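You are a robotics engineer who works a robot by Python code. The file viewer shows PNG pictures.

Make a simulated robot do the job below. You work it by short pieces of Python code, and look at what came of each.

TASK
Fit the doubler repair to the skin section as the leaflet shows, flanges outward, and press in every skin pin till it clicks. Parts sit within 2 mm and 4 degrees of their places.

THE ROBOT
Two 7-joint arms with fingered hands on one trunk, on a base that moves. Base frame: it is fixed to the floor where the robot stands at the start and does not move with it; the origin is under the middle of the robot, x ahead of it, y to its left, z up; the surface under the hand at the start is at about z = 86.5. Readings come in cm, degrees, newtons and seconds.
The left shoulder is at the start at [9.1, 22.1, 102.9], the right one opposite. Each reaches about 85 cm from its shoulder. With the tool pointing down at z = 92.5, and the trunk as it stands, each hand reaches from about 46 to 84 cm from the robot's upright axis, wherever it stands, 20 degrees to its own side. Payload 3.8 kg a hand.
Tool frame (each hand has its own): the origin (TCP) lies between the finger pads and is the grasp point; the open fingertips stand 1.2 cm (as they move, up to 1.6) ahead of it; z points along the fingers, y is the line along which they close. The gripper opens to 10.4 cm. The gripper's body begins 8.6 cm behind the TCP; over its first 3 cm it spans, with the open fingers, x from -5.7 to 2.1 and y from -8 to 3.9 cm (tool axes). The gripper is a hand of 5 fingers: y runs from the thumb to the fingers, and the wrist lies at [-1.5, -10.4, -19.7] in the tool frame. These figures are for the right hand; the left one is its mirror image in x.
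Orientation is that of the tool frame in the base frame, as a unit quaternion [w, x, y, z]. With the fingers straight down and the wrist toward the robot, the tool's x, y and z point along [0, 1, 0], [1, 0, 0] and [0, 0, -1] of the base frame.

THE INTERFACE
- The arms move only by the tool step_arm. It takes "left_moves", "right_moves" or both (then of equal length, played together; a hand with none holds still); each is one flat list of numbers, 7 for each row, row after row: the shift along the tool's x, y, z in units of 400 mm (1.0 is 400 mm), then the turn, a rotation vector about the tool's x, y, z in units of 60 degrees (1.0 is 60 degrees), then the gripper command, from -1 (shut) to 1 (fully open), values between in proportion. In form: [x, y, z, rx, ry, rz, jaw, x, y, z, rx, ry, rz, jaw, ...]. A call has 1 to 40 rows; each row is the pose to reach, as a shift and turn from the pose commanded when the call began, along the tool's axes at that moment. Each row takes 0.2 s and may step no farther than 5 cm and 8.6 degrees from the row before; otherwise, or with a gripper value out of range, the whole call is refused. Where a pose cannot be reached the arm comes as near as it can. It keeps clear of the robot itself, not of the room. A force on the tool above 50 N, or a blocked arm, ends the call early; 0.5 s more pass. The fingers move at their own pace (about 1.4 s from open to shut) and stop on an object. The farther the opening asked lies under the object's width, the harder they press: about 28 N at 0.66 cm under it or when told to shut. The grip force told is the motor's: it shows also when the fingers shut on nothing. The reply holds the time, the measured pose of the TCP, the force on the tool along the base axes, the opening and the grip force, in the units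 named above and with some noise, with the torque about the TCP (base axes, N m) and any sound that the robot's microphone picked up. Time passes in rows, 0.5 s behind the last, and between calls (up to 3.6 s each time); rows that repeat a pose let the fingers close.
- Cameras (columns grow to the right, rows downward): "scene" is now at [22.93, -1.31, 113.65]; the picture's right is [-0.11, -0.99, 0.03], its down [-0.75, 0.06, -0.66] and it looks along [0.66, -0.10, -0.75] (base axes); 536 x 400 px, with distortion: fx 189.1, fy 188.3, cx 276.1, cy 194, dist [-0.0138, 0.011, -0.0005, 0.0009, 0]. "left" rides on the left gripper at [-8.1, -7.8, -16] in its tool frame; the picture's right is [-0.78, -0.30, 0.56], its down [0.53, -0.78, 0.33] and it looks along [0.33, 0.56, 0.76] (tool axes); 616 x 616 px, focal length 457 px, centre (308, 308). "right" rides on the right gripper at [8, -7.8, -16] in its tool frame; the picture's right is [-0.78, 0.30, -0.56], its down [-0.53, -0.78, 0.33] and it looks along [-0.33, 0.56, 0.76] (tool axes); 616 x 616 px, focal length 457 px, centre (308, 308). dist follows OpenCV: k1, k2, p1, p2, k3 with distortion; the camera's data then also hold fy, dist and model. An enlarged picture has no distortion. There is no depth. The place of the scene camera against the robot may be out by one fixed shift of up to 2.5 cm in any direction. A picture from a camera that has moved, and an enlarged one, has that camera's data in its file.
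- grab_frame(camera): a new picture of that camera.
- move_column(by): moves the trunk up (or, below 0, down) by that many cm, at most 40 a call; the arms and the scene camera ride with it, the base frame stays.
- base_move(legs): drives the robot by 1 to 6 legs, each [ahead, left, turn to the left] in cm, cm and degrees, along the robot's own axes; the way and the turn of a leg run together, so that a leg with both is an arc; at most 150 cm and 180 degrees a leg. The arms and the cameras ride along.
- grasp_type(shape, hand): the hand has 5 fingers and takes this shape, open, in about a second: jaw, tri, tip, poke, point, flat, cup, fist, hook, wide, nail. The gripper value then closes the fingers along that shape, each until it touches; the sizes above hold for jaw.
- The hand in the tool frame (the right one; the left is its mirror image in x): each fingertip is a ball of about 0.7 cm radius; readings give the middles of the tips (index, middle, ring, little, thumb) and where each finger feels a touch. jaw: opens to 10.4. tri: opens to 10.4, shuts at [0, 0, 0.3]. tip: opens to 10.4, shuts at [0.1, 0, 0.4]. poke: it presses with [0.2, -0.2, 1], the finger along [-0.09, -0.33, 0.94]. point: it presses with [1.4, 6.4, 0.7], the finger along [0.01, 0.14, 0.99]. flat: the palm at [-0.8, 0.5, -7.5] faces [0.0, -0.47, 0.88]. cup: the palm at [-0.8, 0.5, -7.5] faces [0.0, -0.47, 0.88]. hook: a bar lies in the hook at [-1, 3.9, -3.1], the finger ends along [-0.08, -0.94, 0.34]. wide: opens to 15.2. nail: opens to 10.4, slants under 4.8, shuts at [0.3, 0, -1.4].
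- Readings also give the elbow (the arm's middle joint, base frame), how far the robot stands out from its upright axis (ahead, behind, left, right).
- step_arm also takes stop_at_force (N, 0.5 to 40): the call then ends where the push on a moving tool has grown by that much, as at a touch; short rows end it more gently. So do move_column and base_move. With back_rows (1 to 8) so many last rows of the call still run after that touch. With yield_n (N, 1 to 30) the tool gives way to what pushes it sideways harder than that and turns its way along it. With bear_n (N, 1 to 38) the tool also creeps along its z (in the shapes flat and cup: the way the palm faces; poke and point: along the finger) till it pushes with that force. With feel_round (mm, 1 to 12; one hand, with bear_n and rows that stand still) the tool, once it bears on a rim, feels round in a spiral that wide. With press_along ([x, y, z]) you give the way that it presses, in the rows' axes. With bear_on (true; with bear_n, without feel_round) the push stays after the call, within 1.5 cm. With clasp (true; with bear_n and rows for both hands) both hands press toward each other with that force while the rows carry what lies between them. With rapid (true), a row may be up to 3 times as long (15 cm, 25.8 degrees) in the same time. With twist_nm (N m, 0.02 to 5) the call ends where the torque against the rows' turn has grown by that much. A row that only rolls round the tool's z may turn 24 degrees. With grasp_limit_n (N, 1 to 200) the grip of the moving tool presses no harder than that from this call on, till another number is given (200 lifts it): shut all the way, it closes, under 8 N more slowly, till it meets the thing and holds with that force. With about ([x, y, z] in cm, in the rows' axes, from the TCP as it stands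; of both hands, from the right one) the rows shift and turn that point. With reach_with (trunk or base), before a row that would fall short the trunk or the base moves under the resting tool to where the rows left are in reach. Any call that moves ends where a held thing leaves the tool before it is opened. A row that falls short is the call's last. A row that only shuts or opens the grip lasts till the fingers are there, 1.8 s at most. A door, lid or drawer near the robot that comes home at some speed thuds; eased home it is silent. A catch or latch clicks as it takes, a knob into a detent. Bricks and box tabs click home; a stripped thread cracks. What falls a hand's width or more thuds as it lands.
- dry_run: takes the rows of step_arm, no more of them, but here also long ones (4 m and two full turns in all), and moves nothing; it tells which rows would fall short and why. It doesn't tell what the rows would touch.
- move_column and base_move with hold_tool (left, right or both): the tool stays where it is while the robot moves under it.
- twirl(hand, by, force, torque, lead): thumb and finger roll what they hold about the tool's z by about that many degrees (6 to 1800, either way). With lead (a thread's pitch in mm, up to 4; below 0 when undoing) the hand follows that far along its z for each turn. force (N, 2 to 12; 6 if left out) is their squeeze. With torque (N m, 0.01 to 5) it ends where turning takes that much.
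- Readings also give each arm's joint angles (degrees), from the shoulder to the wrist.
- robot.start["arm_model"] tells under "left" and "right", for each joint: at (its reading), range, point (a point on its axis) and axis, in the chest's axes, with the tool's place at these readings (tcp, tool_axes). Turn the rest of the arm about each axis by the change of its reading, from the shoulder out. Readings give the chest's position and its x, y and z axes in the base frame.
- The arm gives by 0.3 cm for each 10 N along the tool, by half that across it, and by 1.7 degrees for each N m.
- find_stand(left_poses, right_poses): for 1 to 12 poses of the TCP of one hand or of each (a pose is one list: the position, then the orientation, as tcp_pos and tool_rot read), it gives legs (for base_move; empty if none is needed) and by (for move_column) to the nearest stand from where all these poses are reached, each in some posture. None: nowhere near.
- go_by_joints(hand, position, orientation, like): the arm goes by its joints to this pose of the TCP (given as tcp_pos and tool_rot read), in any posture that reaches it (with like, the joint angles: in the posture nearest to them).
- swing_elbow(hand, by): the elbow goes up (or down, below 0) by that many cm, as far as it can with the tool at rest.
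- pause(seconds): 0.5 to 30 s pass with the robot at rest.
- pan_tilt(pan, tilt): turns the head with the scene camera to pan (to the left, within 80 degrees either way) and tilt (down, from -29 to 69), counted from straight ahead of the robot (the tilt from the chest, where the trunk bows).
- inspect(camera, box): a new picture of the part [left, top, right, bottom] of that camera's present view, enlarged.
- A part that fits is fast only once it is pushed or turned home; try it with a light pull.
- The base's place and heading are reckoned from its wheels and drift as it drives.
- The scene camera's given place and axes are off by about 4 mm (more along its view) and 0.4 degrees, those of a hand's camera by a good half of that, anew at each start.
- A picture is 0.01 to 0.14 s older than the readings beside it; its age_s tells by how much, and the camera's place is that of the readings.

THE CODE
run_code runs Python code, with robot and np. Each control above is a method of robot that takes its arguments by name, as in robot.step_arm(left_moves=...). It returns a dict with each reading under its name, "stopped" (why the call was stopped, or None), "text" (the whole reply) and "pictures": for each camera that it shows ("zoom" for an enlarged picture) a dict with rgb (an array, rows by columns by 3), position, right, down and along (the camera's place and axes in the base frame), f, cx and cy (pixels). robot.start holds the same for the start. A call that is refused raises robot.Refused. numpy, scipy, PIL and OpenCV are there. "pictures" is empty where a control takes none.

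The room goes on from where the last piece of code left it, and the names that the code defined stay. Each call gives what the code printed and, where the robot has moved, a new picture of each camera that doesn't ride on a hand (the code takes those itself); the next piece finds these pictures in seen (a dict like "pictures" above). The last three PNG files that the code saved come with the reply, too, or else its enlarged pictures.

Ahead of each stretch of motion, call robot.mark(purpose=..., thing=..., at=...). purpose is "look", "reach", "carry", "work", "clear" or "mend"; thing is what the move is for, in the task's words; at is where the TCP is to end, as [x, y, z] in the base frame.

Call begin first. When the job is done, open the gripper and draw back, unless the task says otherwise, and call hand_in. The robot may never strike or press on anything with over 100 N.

Request:
begin()

```text
The code runs in /workdir/runs/start0.
t: 0.0
left_tcp_pos: [49.26, -6.78, 109.53]
left_tool_rot: [0.0, 0.707, 0.708, 0.0]
left_contact_force: [-0.1, -0.7, -0.1]
left_ft_torque: [0.01, 0.01, -0.01]
left_gripper_width: 10.37
left_gripper_force: 0.1
left_shape: jaw
left_fingertips: [[-0.53, 5.83, 0.31], [1.15, 5.84, 0.43], [2.87, 6.06, 0.01], [4.21, 5.73, -1.94], [0.04, -5.96, 0.21]]
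left_joint angles: [121.7, 5.9, -60.2, 89.5, 65.5, -115.2, 72.2]
left_elbow: [36.98, 22.67, 111.96]
right_tcp_pos: [42.52, -45.1, 115.97]
right_tool_rot: [0.0, 0.707, 0.707, 0.0]
right_contact_force: [0.2, 1.1, -1.2]
right_ft_torque: [0.03, -0.05, 0.01]
right_gripper_width: 10.38
right_gripper_force: 0.1
right_shape: jaw
right_fingertips: [[0.62, 5.76, 0.29], [-1.12, 5.89, 0.41], [-2.75, 5.94, 0.11], [-4.33, 5.77, -1.88], [-0.02, -5.93, 0.21]]
right_joint angles: [119.1, 77.8, -41.0, 93.5, 86.1, -115.2, 12.7]
right_elbow: [16.18, -50.22, 106.94]
trunk travel left (down, up): [-12.3, 33.4]
robot x, y, heading: [0.19, 0.05, 0.3]
stands out: [56.8, 31.6, 30.0, 56.5]
chest position: [5.42, 0.05, 104.03]
chest axes: [[0.9581, 0.0, -0.2865], [0.0, 1.0, 0.0001], [0.2865, -0.0001, 0.9581]]
head pan, tilt: [-6.6, 32.0]
at 0 s; pictures: scene
```

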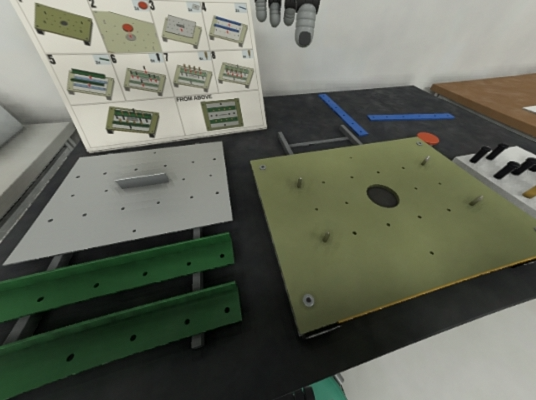

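```python
print(robot.start.keys())
print(robot.start['text'] if 'text' in robot.start else '')
r=robot.inspect(camera='scene', box=[20,0,280,160])
print(r['text'])
z=r['pictures']['zoom']
print({k:(v if k!='rgb' else v.shape) for k,v in z.items()})
print({k:(v if k!='rgb' else v.shape) for k,v in robot.start['pictures']['scene'].items()})
print(robot.start['arm_model'])
```

```text
dict_keys(['stopped', 'text', 't', 'left_tcp_pos', 'left_tool_rot', 'left_contact_force', 'left_ft_torque', 'left_gripper_width', 'left_gripper_force', 'left_shape', 'left_fingertips', 'left_joint angles', 'left_elbow', 'right_tcp_pos', 'right_tool_rot', 'right_contact_force', 'right_ft_torque', 'right_gripper_width', 'right_gripper_force', 'right_shape', 'right_fingertips', 'right_joint angles', 'right_elbow', 'trunk travel left (down, up)', 'robot x, y, heading', 'stands out', 'chest position', 'chest axes', 'head pan, tilt', 'pictures', 'arm_model'])
t: 0.0
left_tcp_pos: [49.26, -6.78, 109.53]
left_tool_rot: [0.0, 0.707, 0.708, 0.0]
left_contact_force: [-0.1, -0.7, -0.1]
left_ft_torque: [0.01, 0.01, -0.01]
left_gripper_width: 10.37
left_gripper_force: 0.1
left_shape: jaw
left_fingertips: [[-0.53, 5.83, 0.31], [1.15, 5.84, 0.43], [2.87, 6.06, 0.01], [4.21, 5.73, -1.94], [0.04, -5.96, 0.21]]
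left_joint angles: [121.7, 5.9, -60.2, 89.5, 65.5, -115.2, 72.2]
left_elbow: [36.98, 22.67, 111.96]
right_tcp_pos: [42.52, -45.1, 115.97]
right_tool_rot: [0.0, 0.707, 0.707, 0.0]
right_contact_force: [0.2, 1.1, -1.2]
right_ft_torque: [0.03, -0.05, 0.01]
right_gripper_width: 10.38
right_gripper_force: 0.1
right_shape: jaw
right_fingertips: [[0.62, 5.76, 0.29], [-1.12, 5.89, 0.41], [-2.75, 5.94, 0.11], [-4.33, 5.77, -1.88], [-0.02, -5.93, 0.21]]
right_joint angles: [119.1, 77.8, -41.0, 93.5, 86.1, -115.2, 12.7]
right_elbow: [16.18, -50.22, 106.94]
trunk travel left (down, up): [-12.3, 33.4]
robot x, y, heading: [0.19, 0.05, 0.3]
stands out: [56.8, 31.6, 30.0, 56.5]
chest position: [5.42, 0.05, 104.03]
chest axes: [[0.9581, 0.0, -0.2865], [0.0, 1.0, 0.0001], [0.2865, -0.0001, 0.9581]]
head pan, tilt: [-6.6, 32.0]
2.08 times; it has an f, cx and cy of its own
{'position': array([ 22.93,  -1.31, 113.65]), 'right': array([-0.1109, -0.9933,  0.033 ]), 'down': array([-0.7473,  0.0614, -0.6616]), 'along': array([ 0.6551, -0.098 , -0.7491]), 'f': 393.1, 'cx': 527.8, 'cy': 432.8, 'age_s': 0.109, 'rgb': (396, 536, 3)}
{'position': array([ 22.93,  -1.31, 113.65]), 'right': array([-0.1109, -0.9933,  0.033 ]), 'down': array([-0.7473,  0.0614, -0.6616]), 'along': array([ 0.6551, -0.098 , -0.7491]), 'f': 189.1, 'cx': 276.1, 'cy': 194.0, 'fy': 188.3, 'dist': array([-0.0138,  0.011 , -0.0005,  0.0009,  0.    ]), 'model': 'radial', 'age_s': 0.109, 'rgb': (400, 536, 3)}
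{'left': {'at': [121.72, 5.93, -60.16, 89.48, 65.54, -115.17, 72.19], 'range': [[-66.0, 170.0], [-23.0, 147.0], [-147.0, 147.0], [2.0, 144.0], [-164.0, 164.0], [-115.0, 115.0], [-172.0, 172.0]], 'point': [[3.96, 15.22, 0.02], [3.96, 22.12, 0.02], [11.37, 23.03, 4.6], [28.12, 22.59, 16.69], [28.76, 13.88, 23.21], [24.79, -5.34, 33.81], [29.22, -5.34, 30.54]], 'axis': [[0.0, -1.0, 0.0001], [-0.5261, 0.0001, 0.8504], [-0.8459, -0.1034, -0.5232], [0.5, -0.495, -0.7106], [0.1779, 0.8617, -0.4752], [-0.5644, -0.3062, -0.7666], [-0.8053, -0.0003, 0.5929]], 'slides': [False, False, False, False, False, False, False], 'tcp': [40.44, -6.84, 17.9], 'tool_axes': [[-0.0005, 1.0, -0.0001], [0.9581, 0.0005, 0.2863], [0.2863, 0.0, -0.9581]]}, 'right': {'at': [119.13, 77.76, -41.01, 93.49, 86.06, -115.17, 12.65], 'range': [[-66.0, 170.0], [-23.0, 147.0], [-147.0, 147.0], [2.0, 144.0], [-164.0, 164.0], [-115.0, 115.0], [-172.0, 172.0]], 'point': [[3.96, -15.19, 0.02], [3.96, -22.1, 0.02], [5.58, -30.66, 0.93], [9.93, -50.22, 5.91], [12.42, -51.0, 16.5], [16.45, -46.57, 37.98], [20.88, -46.58, 34.72]], 'axis': [[0.0, -1.0, 0.0001], [0.487, -0.0001, -0.8734], [0.1851, -0.9773, 0.1033], [-0.9637, -0.1599, 0.214], [0.181, 0.1985, 0.9633], [0.1297, -0.9757, 0.1767], [0.8054, -0.0003, -0.5927]], 'slides': [False, False, False, False, False, False, False], 'tcp': [32.11, -45.08, 22.08], 'tool_axes': [[0.0001, 1.0, -0.0002], [0.9581, -0.0001, 0.2865], [0.2865, -0.0003, -0.9581]]}}
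at 0 s; pictures: 002_zoom.png
```

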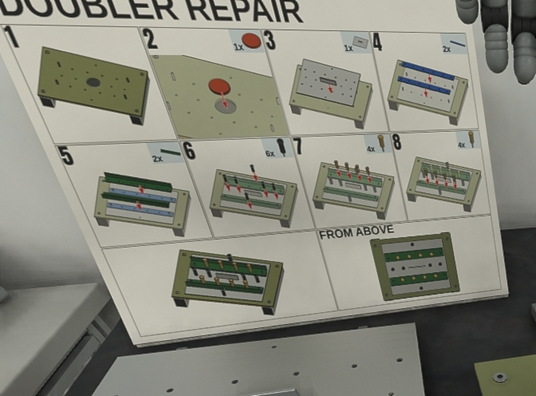

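```python
from PIL import Image
import cv2
def zoom(cam, box, name=None):
    r=robot.inspect(camera=cam, box=[int(b) for b in box])
    z=r['pictures']['zoom']
    if name: Image.fromarray(z['rgb']).save(name)
    return z
zs=[]
for b in [[25,0,115,62],[90,0,180,62],[155,0,255,62],[50,50,140,110],[110,48,200,108],[165,42,260,102],[90,95,175,145],[180,88,270,145]]:
    z=zoom('scene',b); zs.append(z); print(z['rgb'].shape)
def mosaic(ims,cols,name,scale=1):
    h=max(i.shape[0] for i in ims); w=max(i.shape[1] for i in ims)
    rows=(len(ims)+cols-1)//cols
    M=np.zeros((rows*h,cols*w,3),np.uint8)
    for k,i in enumerate(ims):
        M[(k//cols)*h:(k//cols)*h+i.shape[0],(k%cols)*w:(k%cols)*w+i.shape[1]]=i
    if scale!=1: M=cv2.resize(M,None,fx=scale,fy=scale,interpolation=cv2.INTER_CUBIC)
    Image.fromarray(M).save(name)
mosaic([z['rgb'] for z in zs[:4]],2,'m1.png',1.4)
mosaic([z['rgb'] for z in zs[4:]],2,'m2.png',1.4)
```

```text
(396, 536, 3)
(396, 536, 3)
(396, 536, 3)
(396, 536, 3)
(396, 536, 3)
(396, 536, 3)
(396, 536, 3)
(396, 536, 3)
at 0 s; pictures: m1.png, m2.png
```

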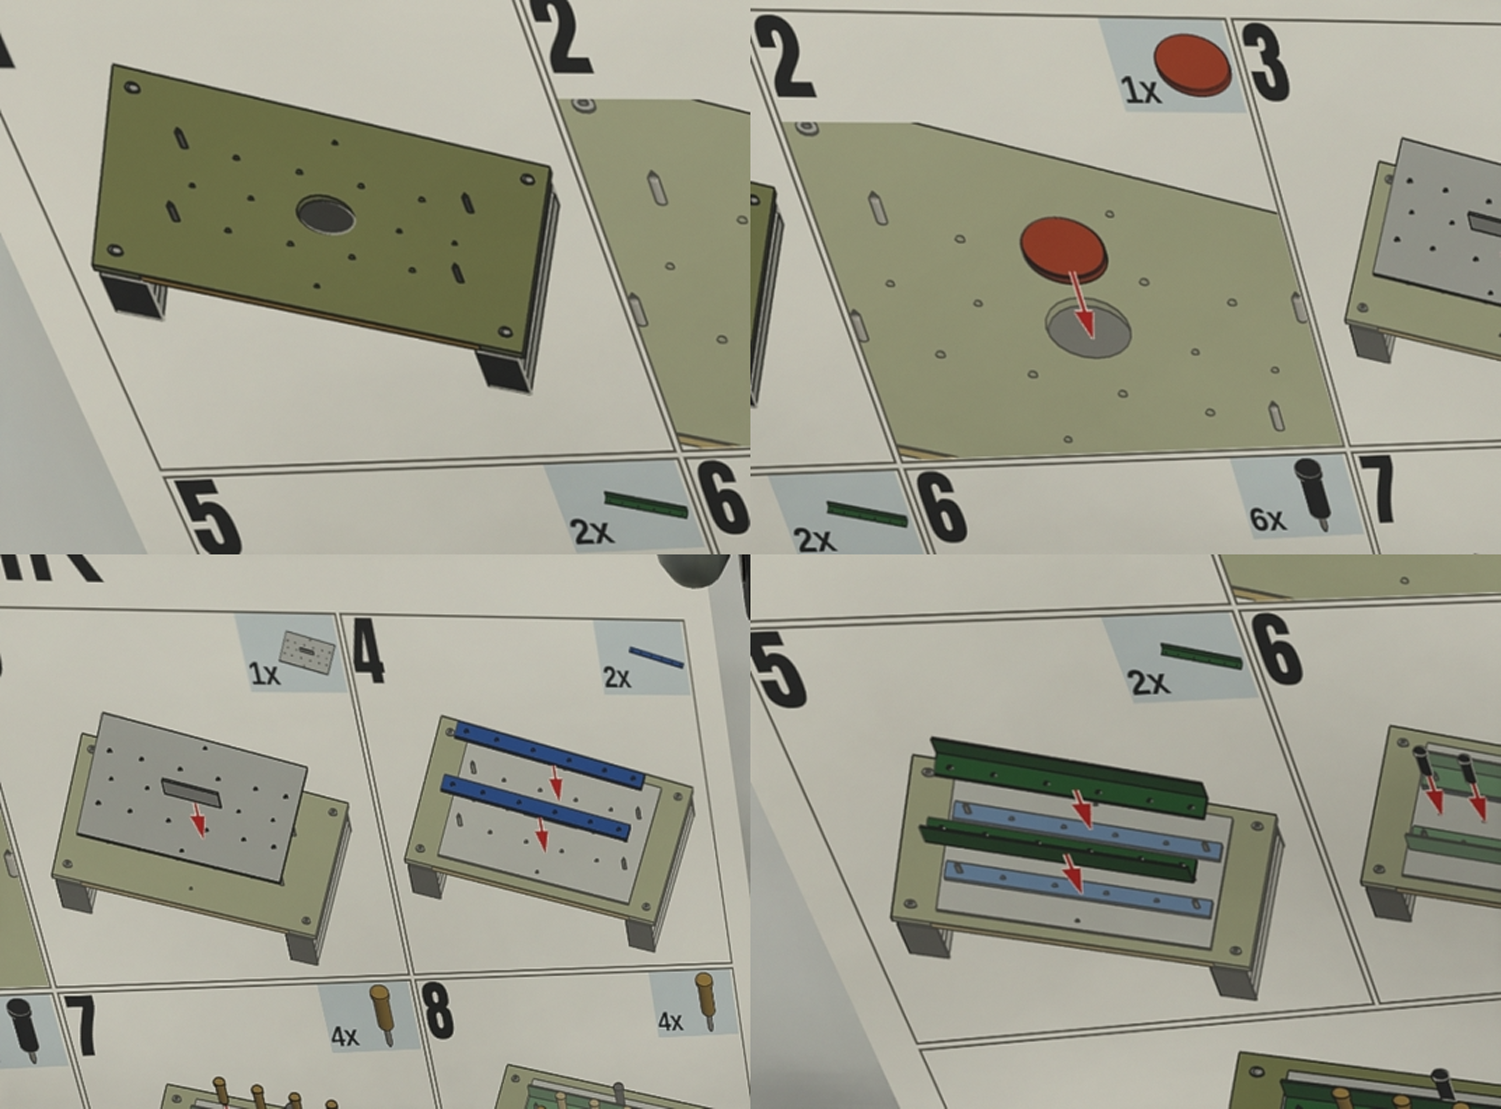

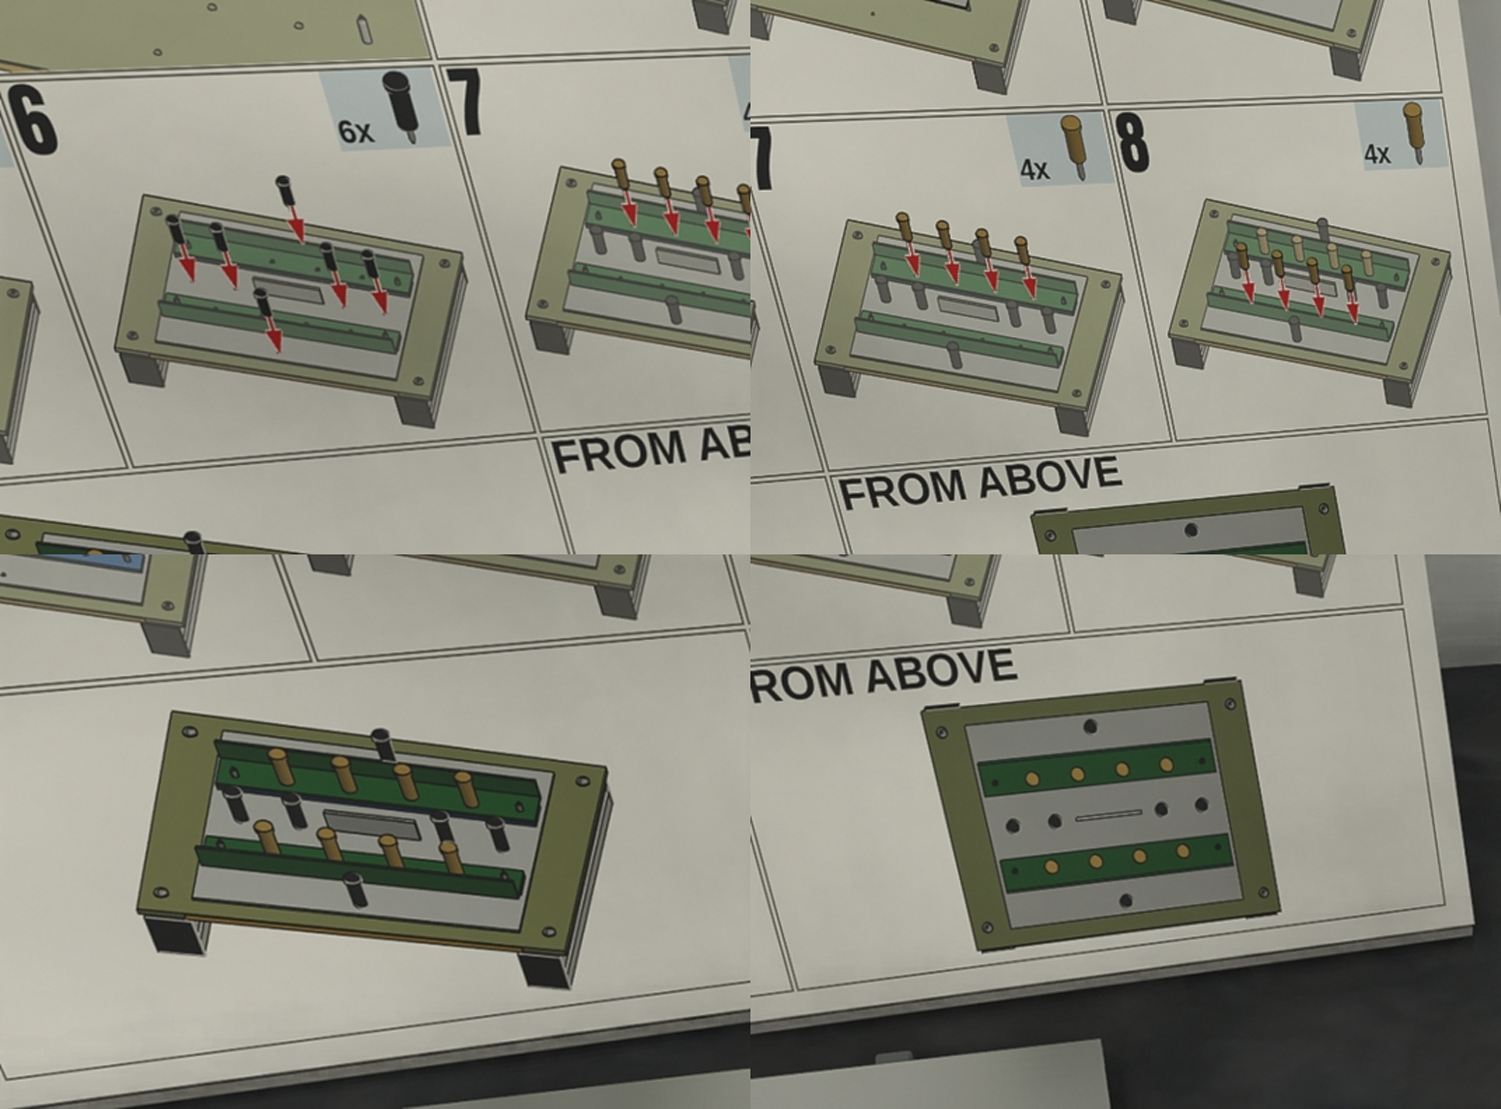

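```python
def grab(cam,name=None):
    r=robot.grab_frame(camera=cam)
    p=r['pictures'][cam]
    if name: Image.fromarray(p['rgb']).save(name)
    return p
pl=grab('left');pr=grab('right')
for p in (pl,pr): print({k:(v if k!='rgb' else v.shape) for k,v in p.items()})
mosaic([pl['rgb'],pr['rgb']],2,'m1.png',1.3)
S0=grab('scene')
Image.fromarray(cv2.resize(S0['rgb'],None,fx=2.5,fy=2.5,interpolation=cv2.INTER_CUBIC)).save('m2.png')
```

```text
{'position': array([ 41.42, -14.75, 125.54]), 'right': array([-0.2946, -0.7766, -0.5568]), 'down': array([-0.7776,  0.5335, -0.3327]), 'along': array([ 0.5556,  0.335 , -0.761 ]), 'f': 456.8, 'cx': 308.0, 'cy': 308.0, 'age_s': 0.135, 'rgb': (616, 616, 3)}
{'position': array([ 34.66, -37.27, 131.87]), 'right': array([ 0.2966, -0.776 ,  0.5566]), 'down': array([-0.777 , -0.535 , -0.3319]), 'along': array([ 0.5553, -0.334 , -0.7616]), 'f': 456.8, 'cx': 308.0, 'cy': 308.0, 'age_s': 0.12, 'rgb': (616, 616, 3)}
at 0 s; pictures: m1.png, m2.png
```

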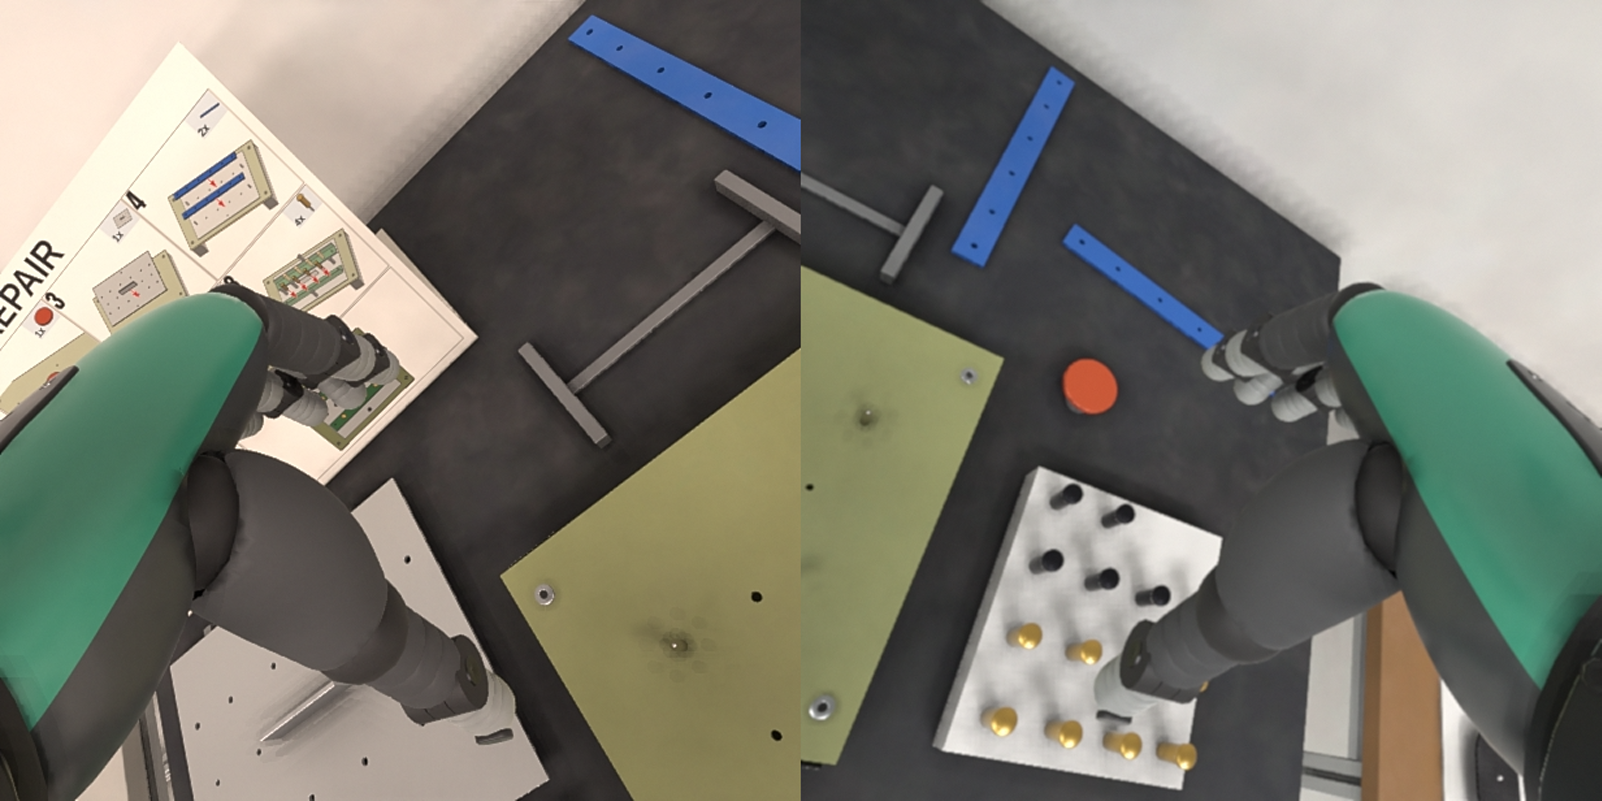

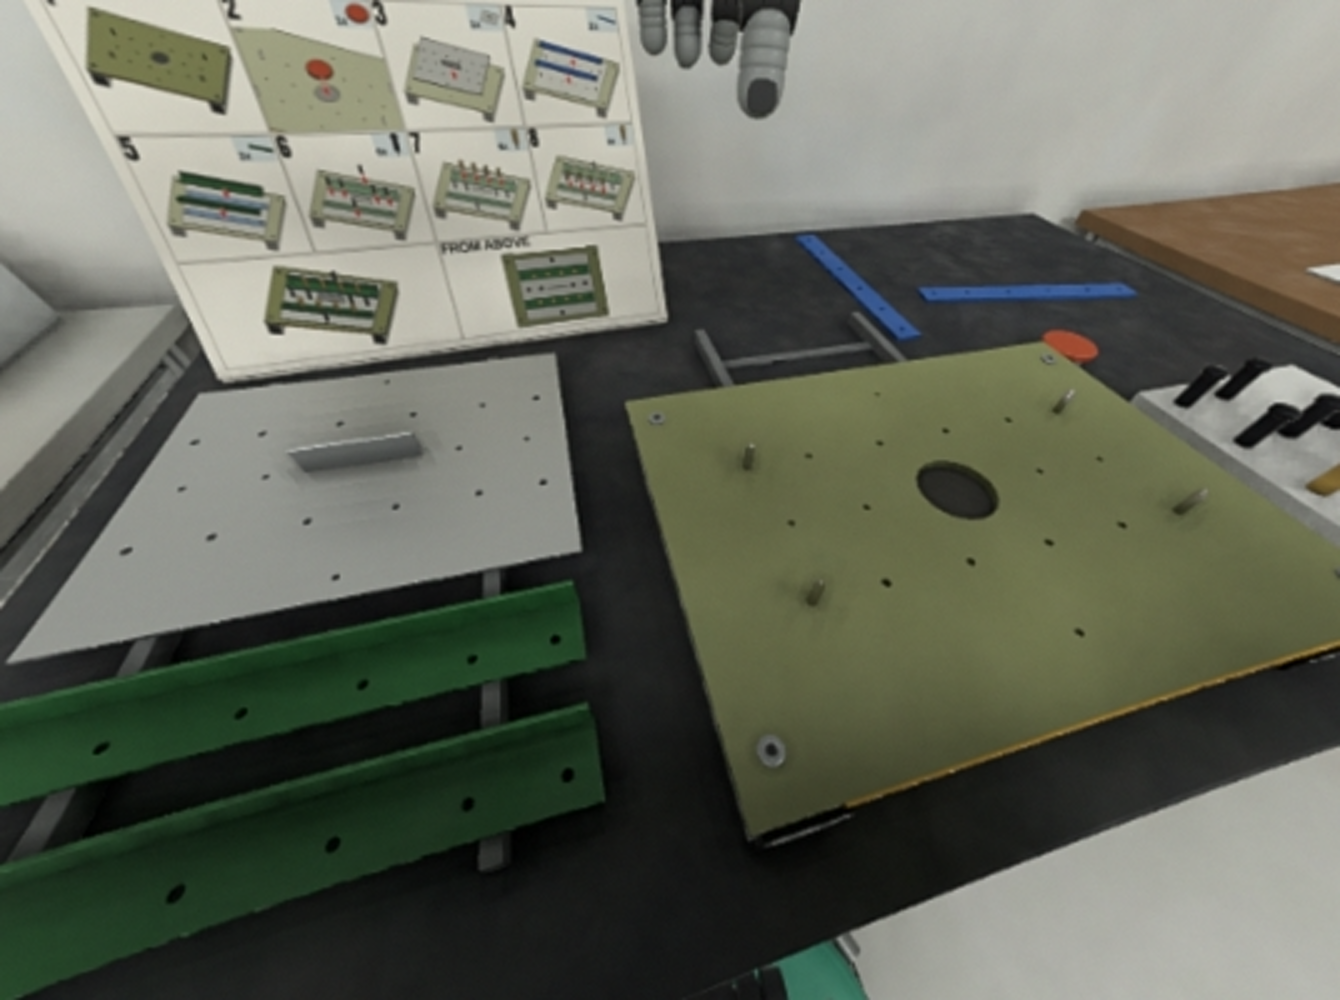

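```python
Z={}
Z['s_skin1']=zoom('scene',[245,130,400,245])
Z['s_skin2']=zoom('scene',[380,120,535,235])
Z['s_skin3']=zoom('scene',[270,215,425,345])
Z['s_far']=zoom('scene',[300,70,470,170])
mosaic([Z[k]['rgb'] for k in ['s_skin1','s_skin2','s_skin3','s_far']],2,'m1.png',1.5)
Z['s_d1']=zoom('scene',[90,130,245,240])
Z['s_d2']=zoom('scene',[0,150,155,270])
Z['s_a1']=zoom('scene',[110,220,265,355])
Z['s_a2']=zoom('scene',[0,250,170,400])
mosaic([Z[k]['rgb'] for k in ['s_d1','s_d2','s_a1','s_a2']],2,'m2.png',1.5)
Z['r_disc']=zoom('right',[170,245,280,355])
Z['r_pins']=zoom('right',[90,340,350,610])
Z['r_strips']=zoom('right',[100,40,350,290])
Z['r_dowel']=zoom('right',[0,260,160,420])
mosaic([Z[k]['rgb'] for k in ['r_disc','r_pins','r_strips','r_dowel']],2,'m3.png',1.3)
```

```text
at 0 s; pictures: m1.png, m2.png, m3.png
```

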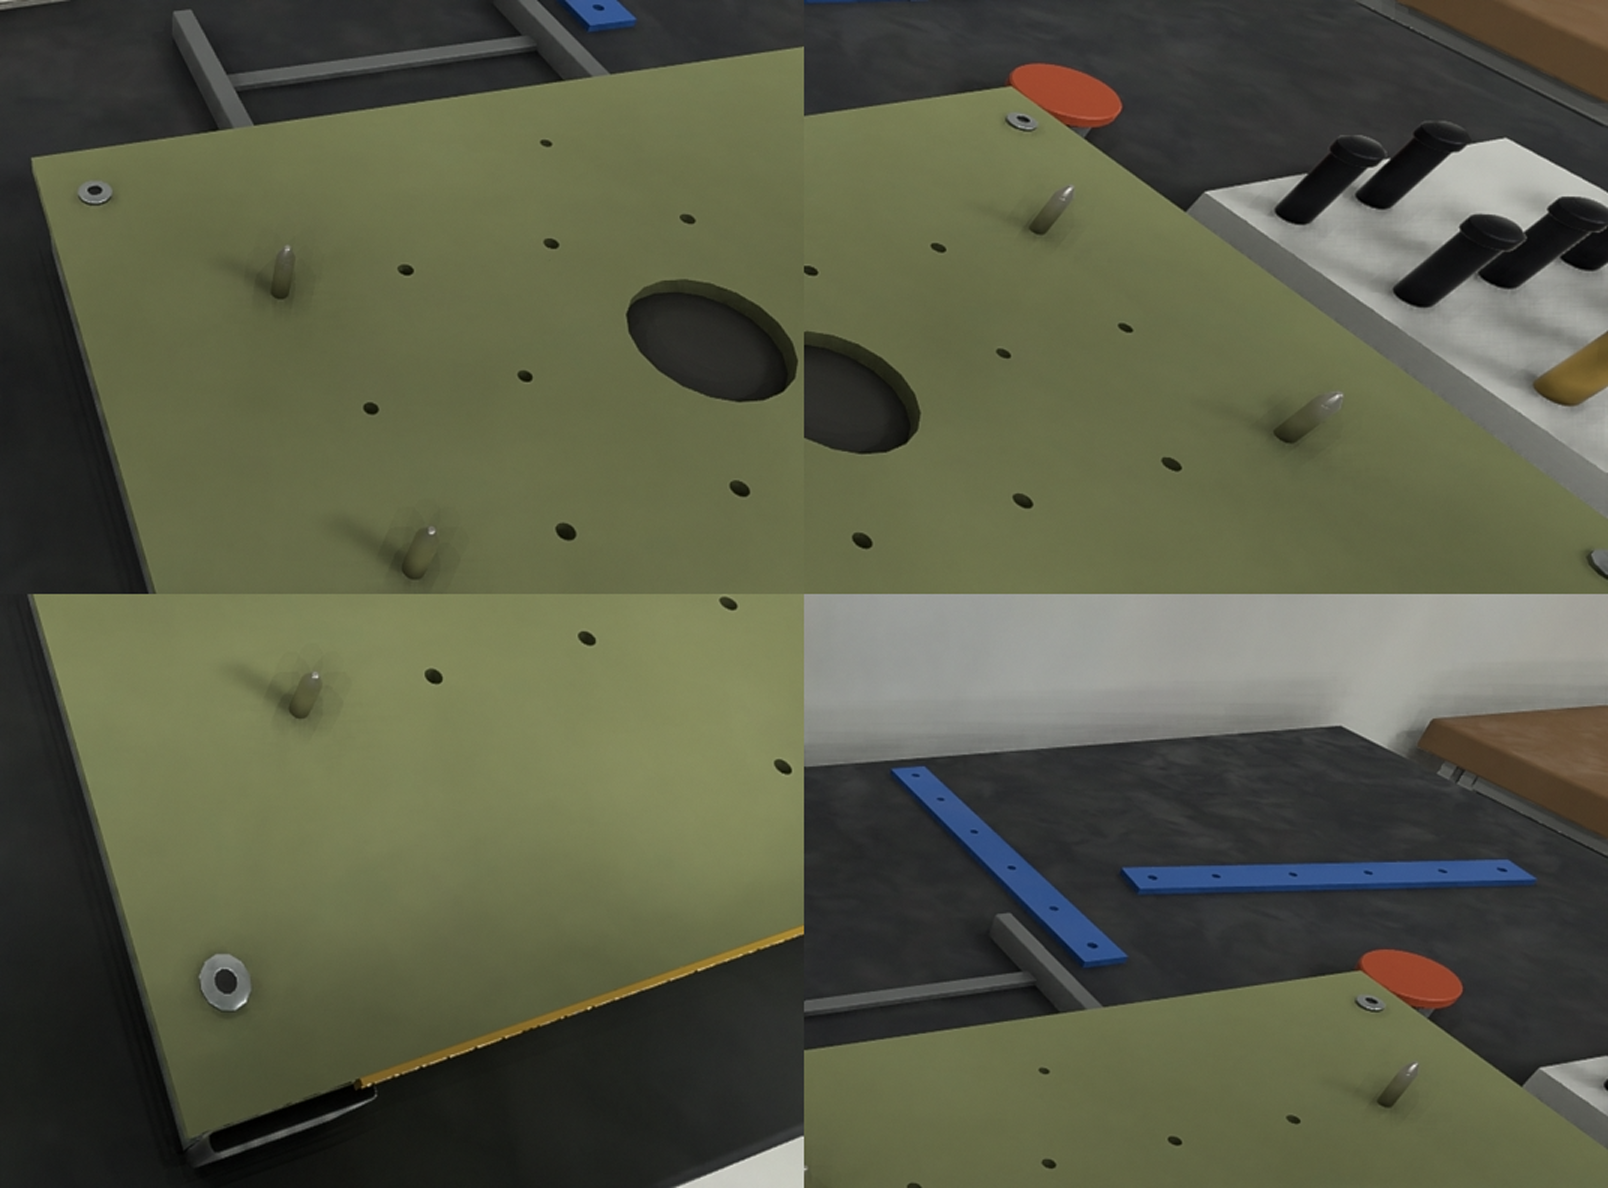

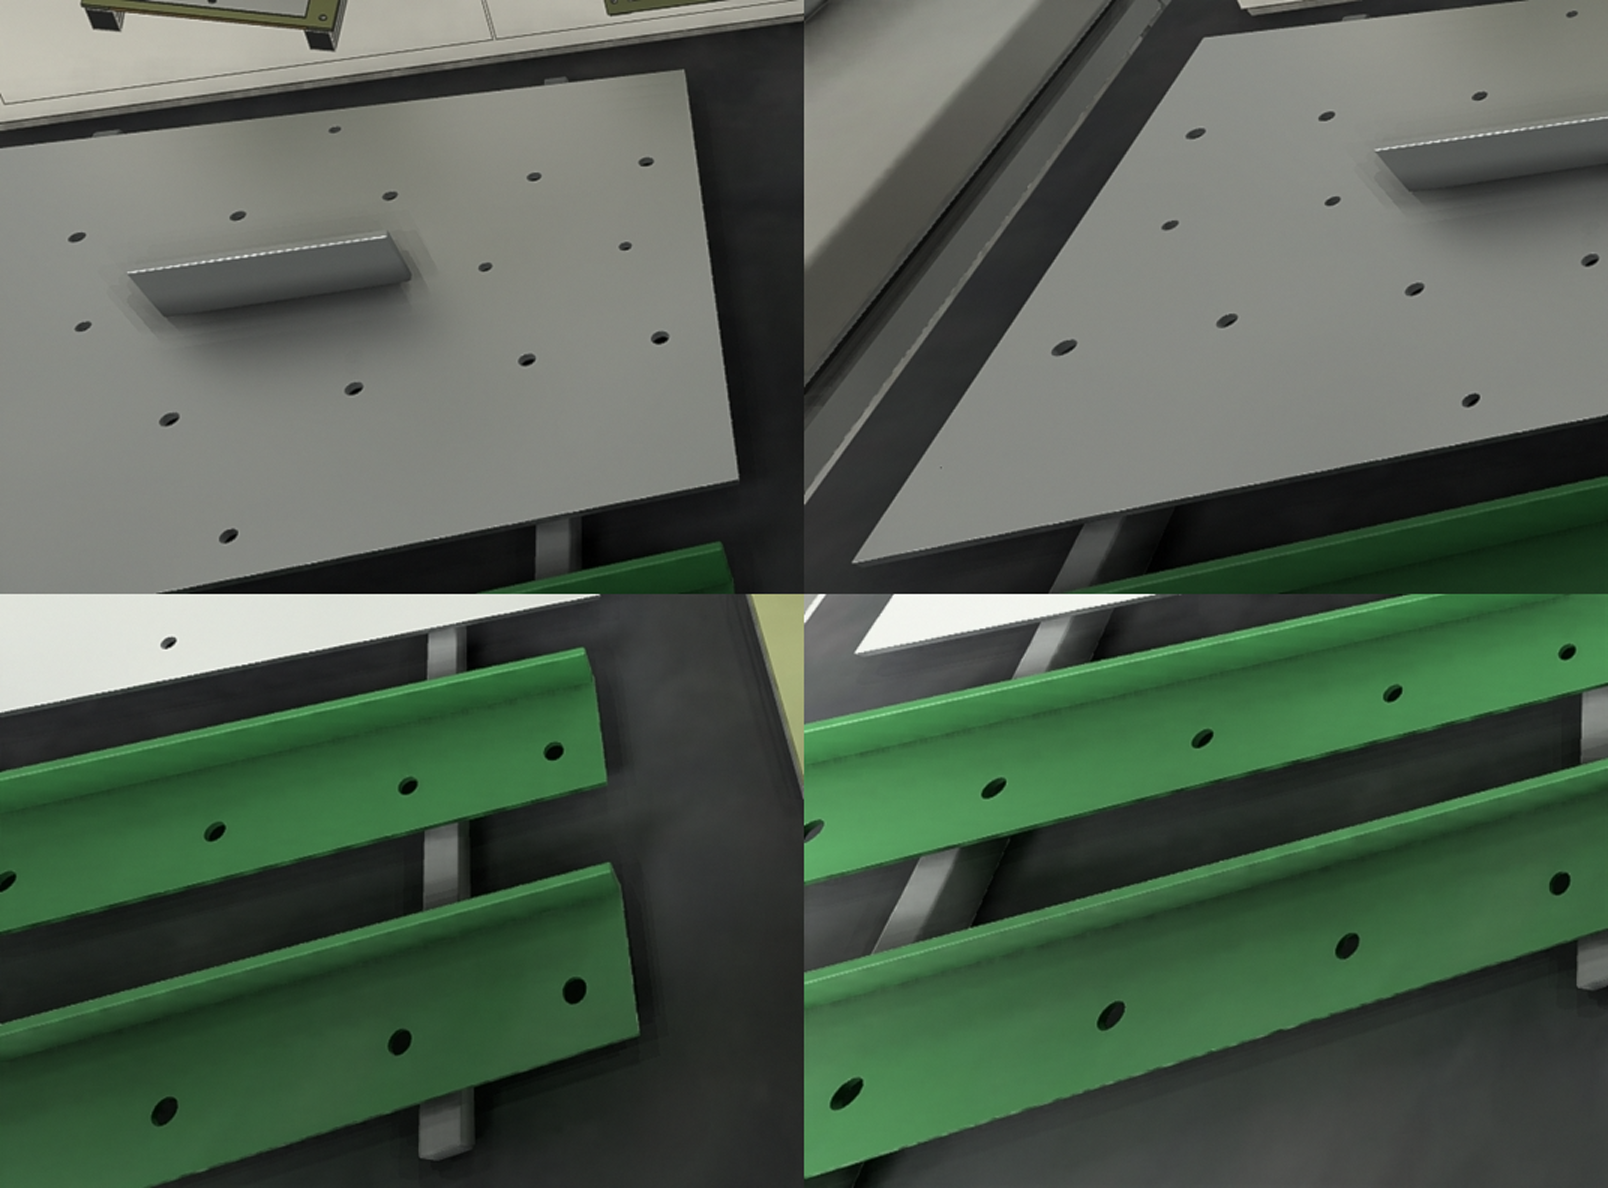

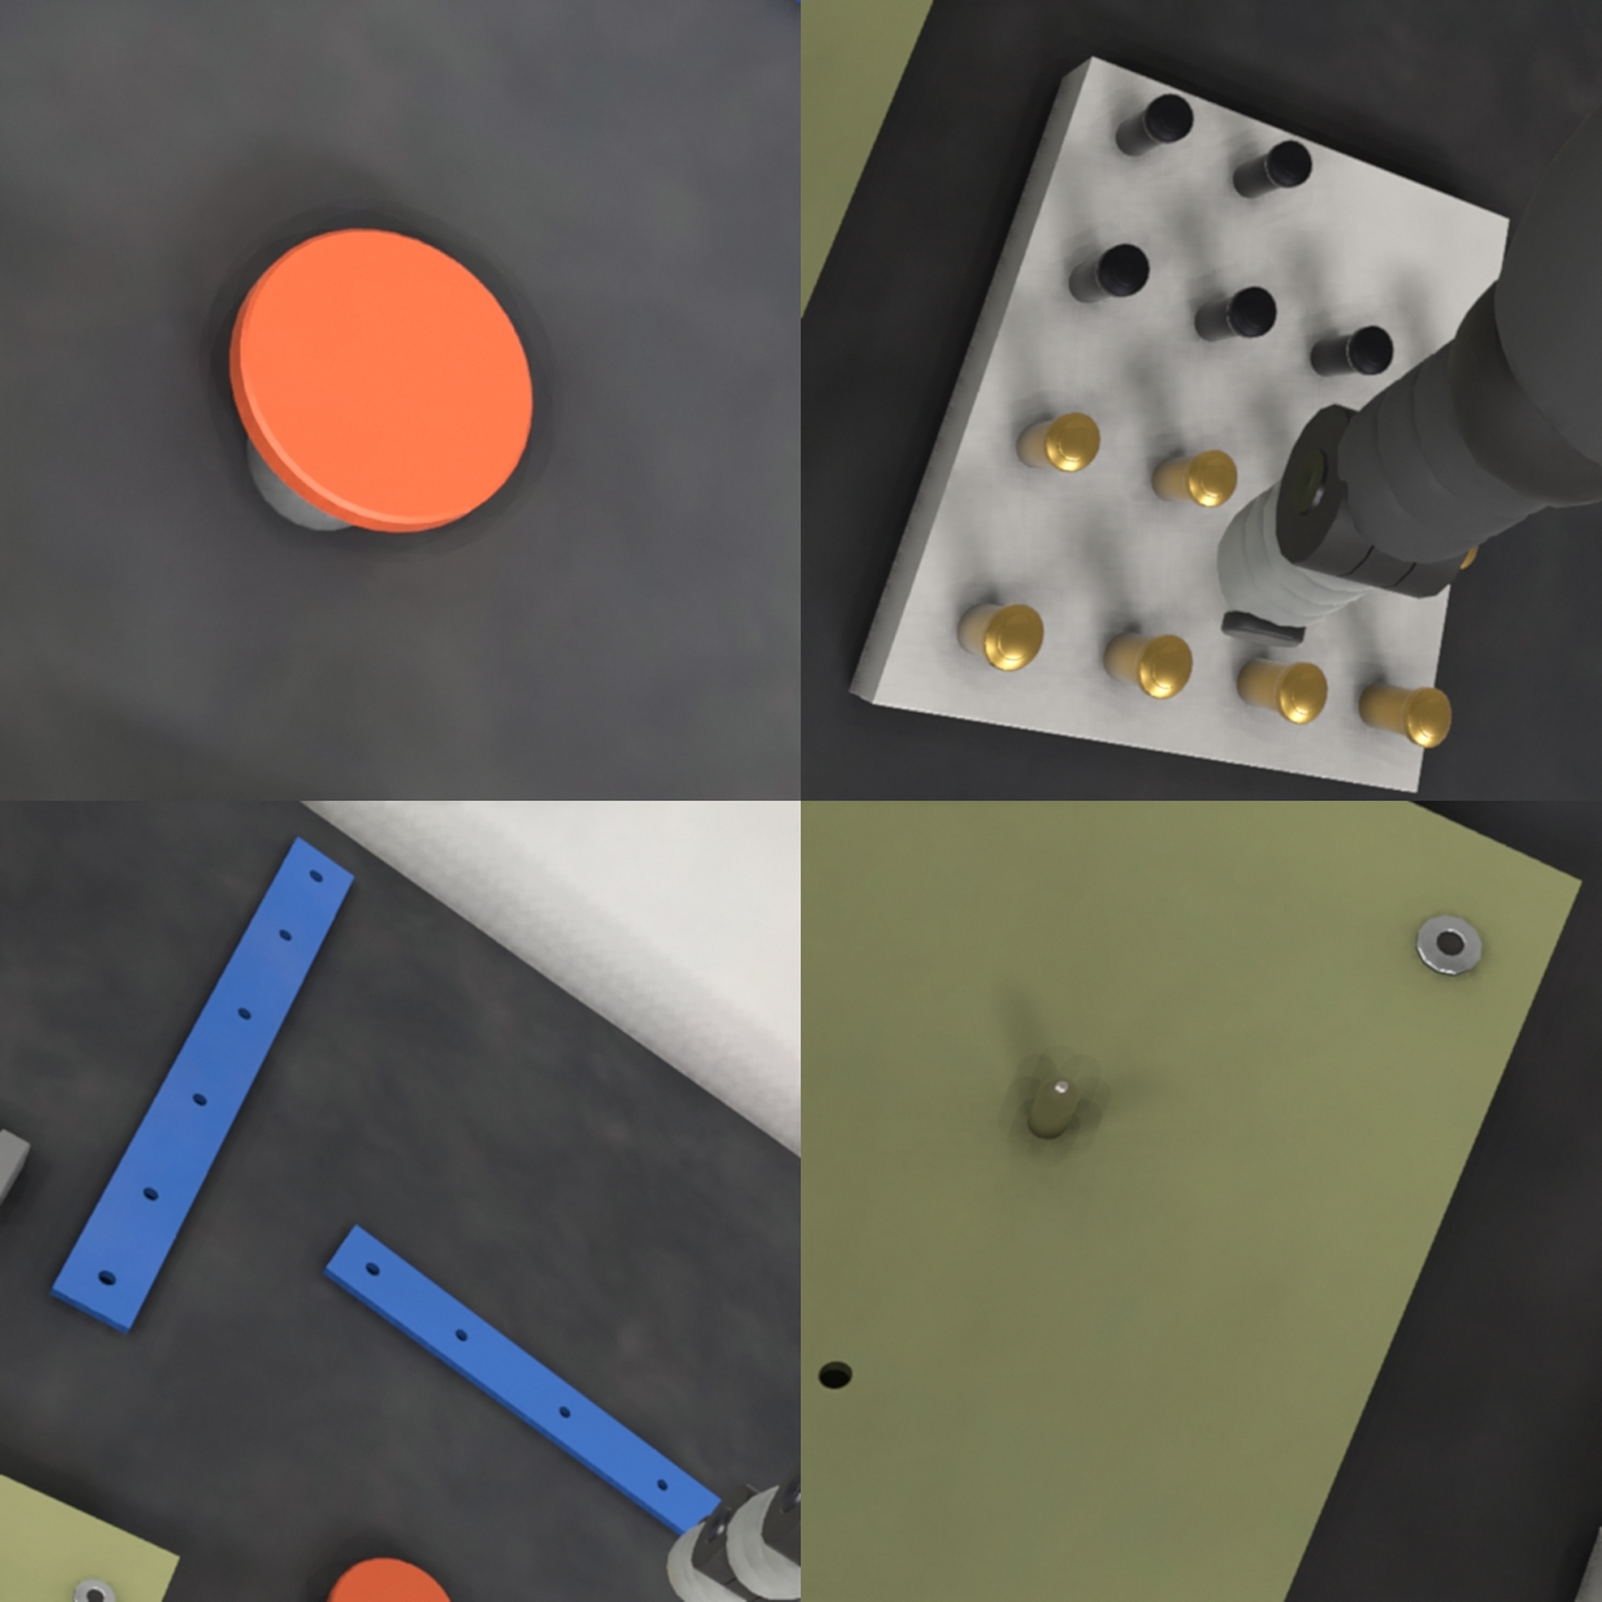

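```python
from scipy.spatial.transform import Rotation as Rot
from scipy.optimize import least_squares
np.set_printoptions(precision=2,suppress=True,linewidth=160)
def camR(p):
    M=np.array([p['right'],p['down'],p['along']],float).T
    u,s,vt=np.linalg.svd(M); return u@vt
def normxy(p,uv):
    u,v=uv
    if 'dist' in p and p.get('dist') is not None:
        K=np.array([[p['f'],0,p['cx']],[0,p.get('fy',p['f']),p['cy']],[0,0,1]])
        return cv2.undistortPoints(np.array([[[u,v]]],float),K,np.array(p['dist']))[0,0]
    return np.array([(u-p['cx'])/p['f'],(v-p['cy'])/p['f']])
def ray(p,uv):
    n=normxy(p,uv); d=camR(p)@np.array([n[0],n[1],1.]); return np.array(p['position'],float),d/np.linalg.norm(d)
def onz(p,uv,z):
    o,d=ray(p,uv); return o+d*(z-o[2])/d[2]
def proj(p,X):
    c=camR(p).T@(np.array(X,float)-p['position'])
    if 'dist' in p and p.get('dist') is not None:
        K=np.array([[p['f'],0,p['cx']],[0,p.get('fy',p['f']),p['cy']],[0,0,1]])
        return cv2.projectPoints(c[None],np.zeros(3),np.zeros(3),K,np.array(p['dist']))[0][0,0]
    return np.array([p['cx']+p['f']*c[0]/c[2],p['cy']+p['f']*c[1]/c[2]])
def tri(rays):
    A=np.zeros((3,3));b=np.zeros(3)
    for o,d in rays:
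        P=np.eye(3)-np.outer(d,d);A+=P;b+=P@o
    X=np.linalg.solve(A,b)
    return X,[np.linalg.norm(np.cross(X-o,d)) for o,d in rays]
L=lambda u,v:ray(pl,(u/1.3,v/1.3)); Rr=lambda u,v:ray(pr,((u-801)/1.3,v/1.3)); S=lambda u,v:ray(S0,(u/2.5,v/2.5))
for nm,rs in {
 'stripA h0':[L(589,32),Rr(1059,82)],'stripA h2':[L(661,70),Rr(1030,138)],'stripA h4':[L(762,124),Rr(991,212)],
 'H corner':[L(724,171),Rr(934,185)],
 'screwFL':[L(544,594),S(657,416)],'screwFR':[Rr(968,375),S(1048,358)],'dowelFL':[L(674,645),S(751,446)],'dowelFR':[Rr(868,413),S(1072,391)],
 'disc':[Rr(1090,385),S(1071,345)],'stripA h5':[Rr(974,246),S(904,330)],'dbl corner':[L(393,479),S(555,354)],'dbl c2':[L(549,779),S(581,550)]}.items():
    X,e=tri(rs); print(nm,X,np.array(e))
```

```text
stripA h0 [ 93.63 -28.18  85.01] [0.07 0.07]
stripA h2 [ 83.69 -29.65  85.13] [0.03 0.03]
stripA h4 [ 72.84 -31.22  85.19] [0.06 0.06]
H corner [ 69.86 -26.79  87.25] [0. 0.]
screwFL [49.67 -3.07 90.65] [0.53 0.53]
screwFR [ 54.86 -37.43  90.93] [0.21 0.21]
dowelFL [44.46 -8.75 92.27] [0.36 0.36]
dowelFR [ 48.3  -33.93  92.58] [0.12 0.12]
disc [ 61.38 -46.18  87.94] [0.08 0.08]
stripA h5 [ 68.26 -31.82  85.91] [0.28 0.28]
dbl corner [63.7   5.93 87.1 ] [0.62 0.62]
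dbl c2 [41.11  2.69 86.48] [0.54 0.54]
at 0 s; pictures: none, as the robot has not moved
```

```python
for i in range(5):
    r=robot.grab_frame(camera='right'); p=r['pictures']['right']
    print(p['position'],p['along'].round(4).tolist(), r.get('right_tcp_pos'), r.get('right_tool_rot'))
print(r.keys()); print(r['text'])
import inspect as _i
print([m for m in dir(robot) if not m.startswith('_')])
z=zoom('scene',[310,170,330,190]); print(z['f'],z['rgb'].shape,z['cx'],z['cy'])
z=zoom('right',[200,280,250,330]); print(z['f'],z['rgb'].shape,z['cx'],z['cy'])
print(robot.dry_run(right_moves=[0,0,0.1,0,0,0,1]))
```

```text
[ 34.66 -37.27 131.87] [0.5553, -0.334, -0.7616] None None
[ 34.66 -37.27 131.87] [0.5553, -0.334, -0.7616] None None
[ 34.66 -37.27 131.87] [0.5553, -0.334, -0.7616] None None
[ 34.66 -37.27 131.87] [0.5553, -0.334, -0.7616] None None
[ 34.66 -37.27 131.87] [0.5553, -0.334, -0.7616] None None
dict_keys(['stopped', 'text', 'taken', 'pictures'])
taken
['Refused', 'start']
2874.0 (396, 536, 3) -399.5 411.5
5627.8 (616, 616, 3) 1330.6 345.0
{'stopped': None, 'text': 'every row is in reach\nright fingertips at the last pose, as now bent (base frame): [[48.2, -44.5, 111.7], [48.3, -46.2, 111.6], [48.3, -47.9, 112.0], [48.1, -49.4, 113.9], [36.5, -45.1, 111.8]]', 'every row is in reach': '', 'right fingertips at the last pose, as now bent (base frame)': [[48.2, -44.5, 111.7], [48.3, -46.2, 111.6], [48.3, -47.9, 112.0], [48.1, -49.4, 113.9], [36.5, -45.1, 111.8]], 'pictures': {}}
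at 0 s; pictures: scene, 031_zoom.png, 032_zoom.png
```

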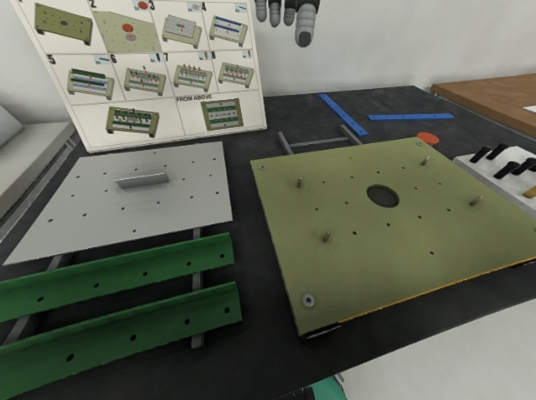

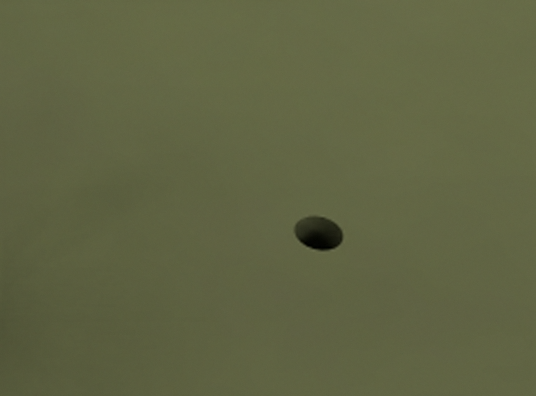

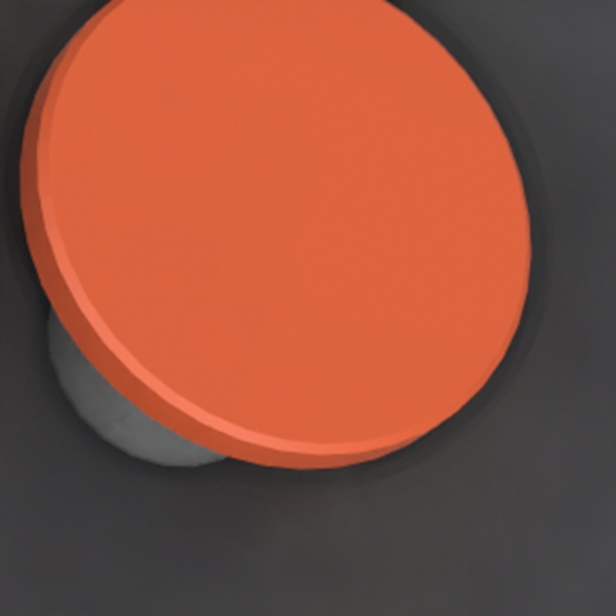

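```python
from scipy import ndimage as ndi
OBS=[]   # dict(cam,name,pos,R,n,view)
def blob(z,uv0,rmax,frac=0.35,bgmode='ring'):
    im=cv2.GaussianBlur(z['rgb'].astype(np.float32),(0,0),1.2)
    H,W=im.shape[:2]; yy,xx=np.mgrid[:H,:W]
    d=np.hypot(xx-uv0[0],yy-uv0[1])
    g=im.sum(2)
    # darkest near uv0
    gm=np.where(d<rmax,cv2.GaussianBlur(g,(0,0),3),1e9); k=np.unravel_index(np.argmin(gm),gm.shape)
    d=np.hypot(xx-k[1],yy-k[0])
    bg=np.median(g[(d<rmax*1.3)])
    lo=gm[k]
    best=None
    m=(g<bg-(bg-lo)*frac)&(d<rmax*1.3)
    lab,n=ndi.label(m); l=lab[k]
    if l==0: return None
    mm=ndi.binary_fill_holes(lab==l)
    cs,_=cv2.findContours(mm.astype(np.uint8),cv2.RETR_EXTERNAL,cv2.CHAIN_APPROX_NONE)
    c=max(cs,key=len)
    if len(c)<8: return None
    e=cv2.fitEllipse(c)
    fill=mm.sum()/(np.pi*(e[1][0]+1)*(e[1][1]+1)/4)
    return e,fill,(bg-lo)/bg
THUMBS=[]
def hole(cam,base,uv,name,half=None,rpx=None,frac=0.25,view=None,add=True,off=0.5):
    half=half or (14 if cam=='scene' else 22); rpx=rpx or (5 if cam=='scene' else 9)
    H,W=base['rgb'].shape[:2]
    u,v=uv
    l=int(np.clip(round(u-half),0,W-2*half)); t=int(np.clip(round(v-half),0,H-2*half))
    z=zoom(cam,[l,t,l+2*half,t+2*half])
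    n=normxy(base,uv); uv0=np.array([z['cx']+z['f']*n[0],z['cy']+z['f']*n[1]])
    sc=z['f']/base['f']
    b=blob(z,uv0,rpx*sc,frac)
    if b is None: print('no blob',name); return None
    e,fill,con=b
    c=np.array(e[0])+off
    o=dict(cam=cam,name=name,pos=np.array(z['position'],float),R=camR(z),n=normxy(z,c),view=view,ax=np.array(e[1])/z['f'],fill=fill)
    im=z['rgb'].copy(); cv2.ellipse(im,e,(255,0,0),1)
    x0=int(e[0][0]);y0=int(e[0][1]); hs=int(max(60,max(e[1])*0.8))
    im=cv2.copyMakeBorder(im,hs,hs,hs,hs,cv2.BORDER_CONSTANT)[y0:y0+2*hs,x0:x0+2*hs]
    im=cv2.resize(im,(130,130)); cv2.putText(im,name,(2,12),0,0.45,(255,255,0),1); THUMBS.append(im)
    if add: OBS.append(o)
    return o
def showthumbs(name='th.png',cols=10):
    global THUMBS
    if THUMBS: mosaic(THUMBS,cols,name)
    THUMBS=[]
sp={'f1':(808,456),'f2':(879,443),'f3':(945,430),'f4':(1008,420),'fc':(877,394),'m1':(791,523),'m2':(866,507),'m3':(1040,470),'m4':(1100,459),'n1':(886,582),'n2':(971,561),'n3':(1049,542),'n4':(1122,525),'nc':(1079,632)}
dp={'Df0':(194,442),'Df1':(262,434),'Df2':(340,424),'Df3':(413,414),'Df4':(482,405),'Df5':(536,398),'Dfc':(386,382),'Dm1':(181,489),'Dm2':(265,477),'Dm3':(459,448),'Dm4':(526,439),'Dn0':(125,551),'Dn1':(211,537),'Dn2':(307,521),'Dn3':(395,506),'Dn4':(479,492),'Dn5':(543,482),'Dnc':(335,577)}
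ap={'GA1':(101,747),'GA2':(240,713),'GA3':(363,684),'GA4':(472,659),'GA5':(555,639),'GB2':(176,893),'GB3':(333,844),'GB4':(468,803),'GB5':(567,775)}
for d in (sp,dp,ap):
    for k,v in d.items(): hole('scene',S0,np.array(v)/2.5,k,view=0,rpx=7 if k[0]=='G' else 5,frac=0.2)
showthumbs()
```

```text
at 0 s; pictures: th.png
```

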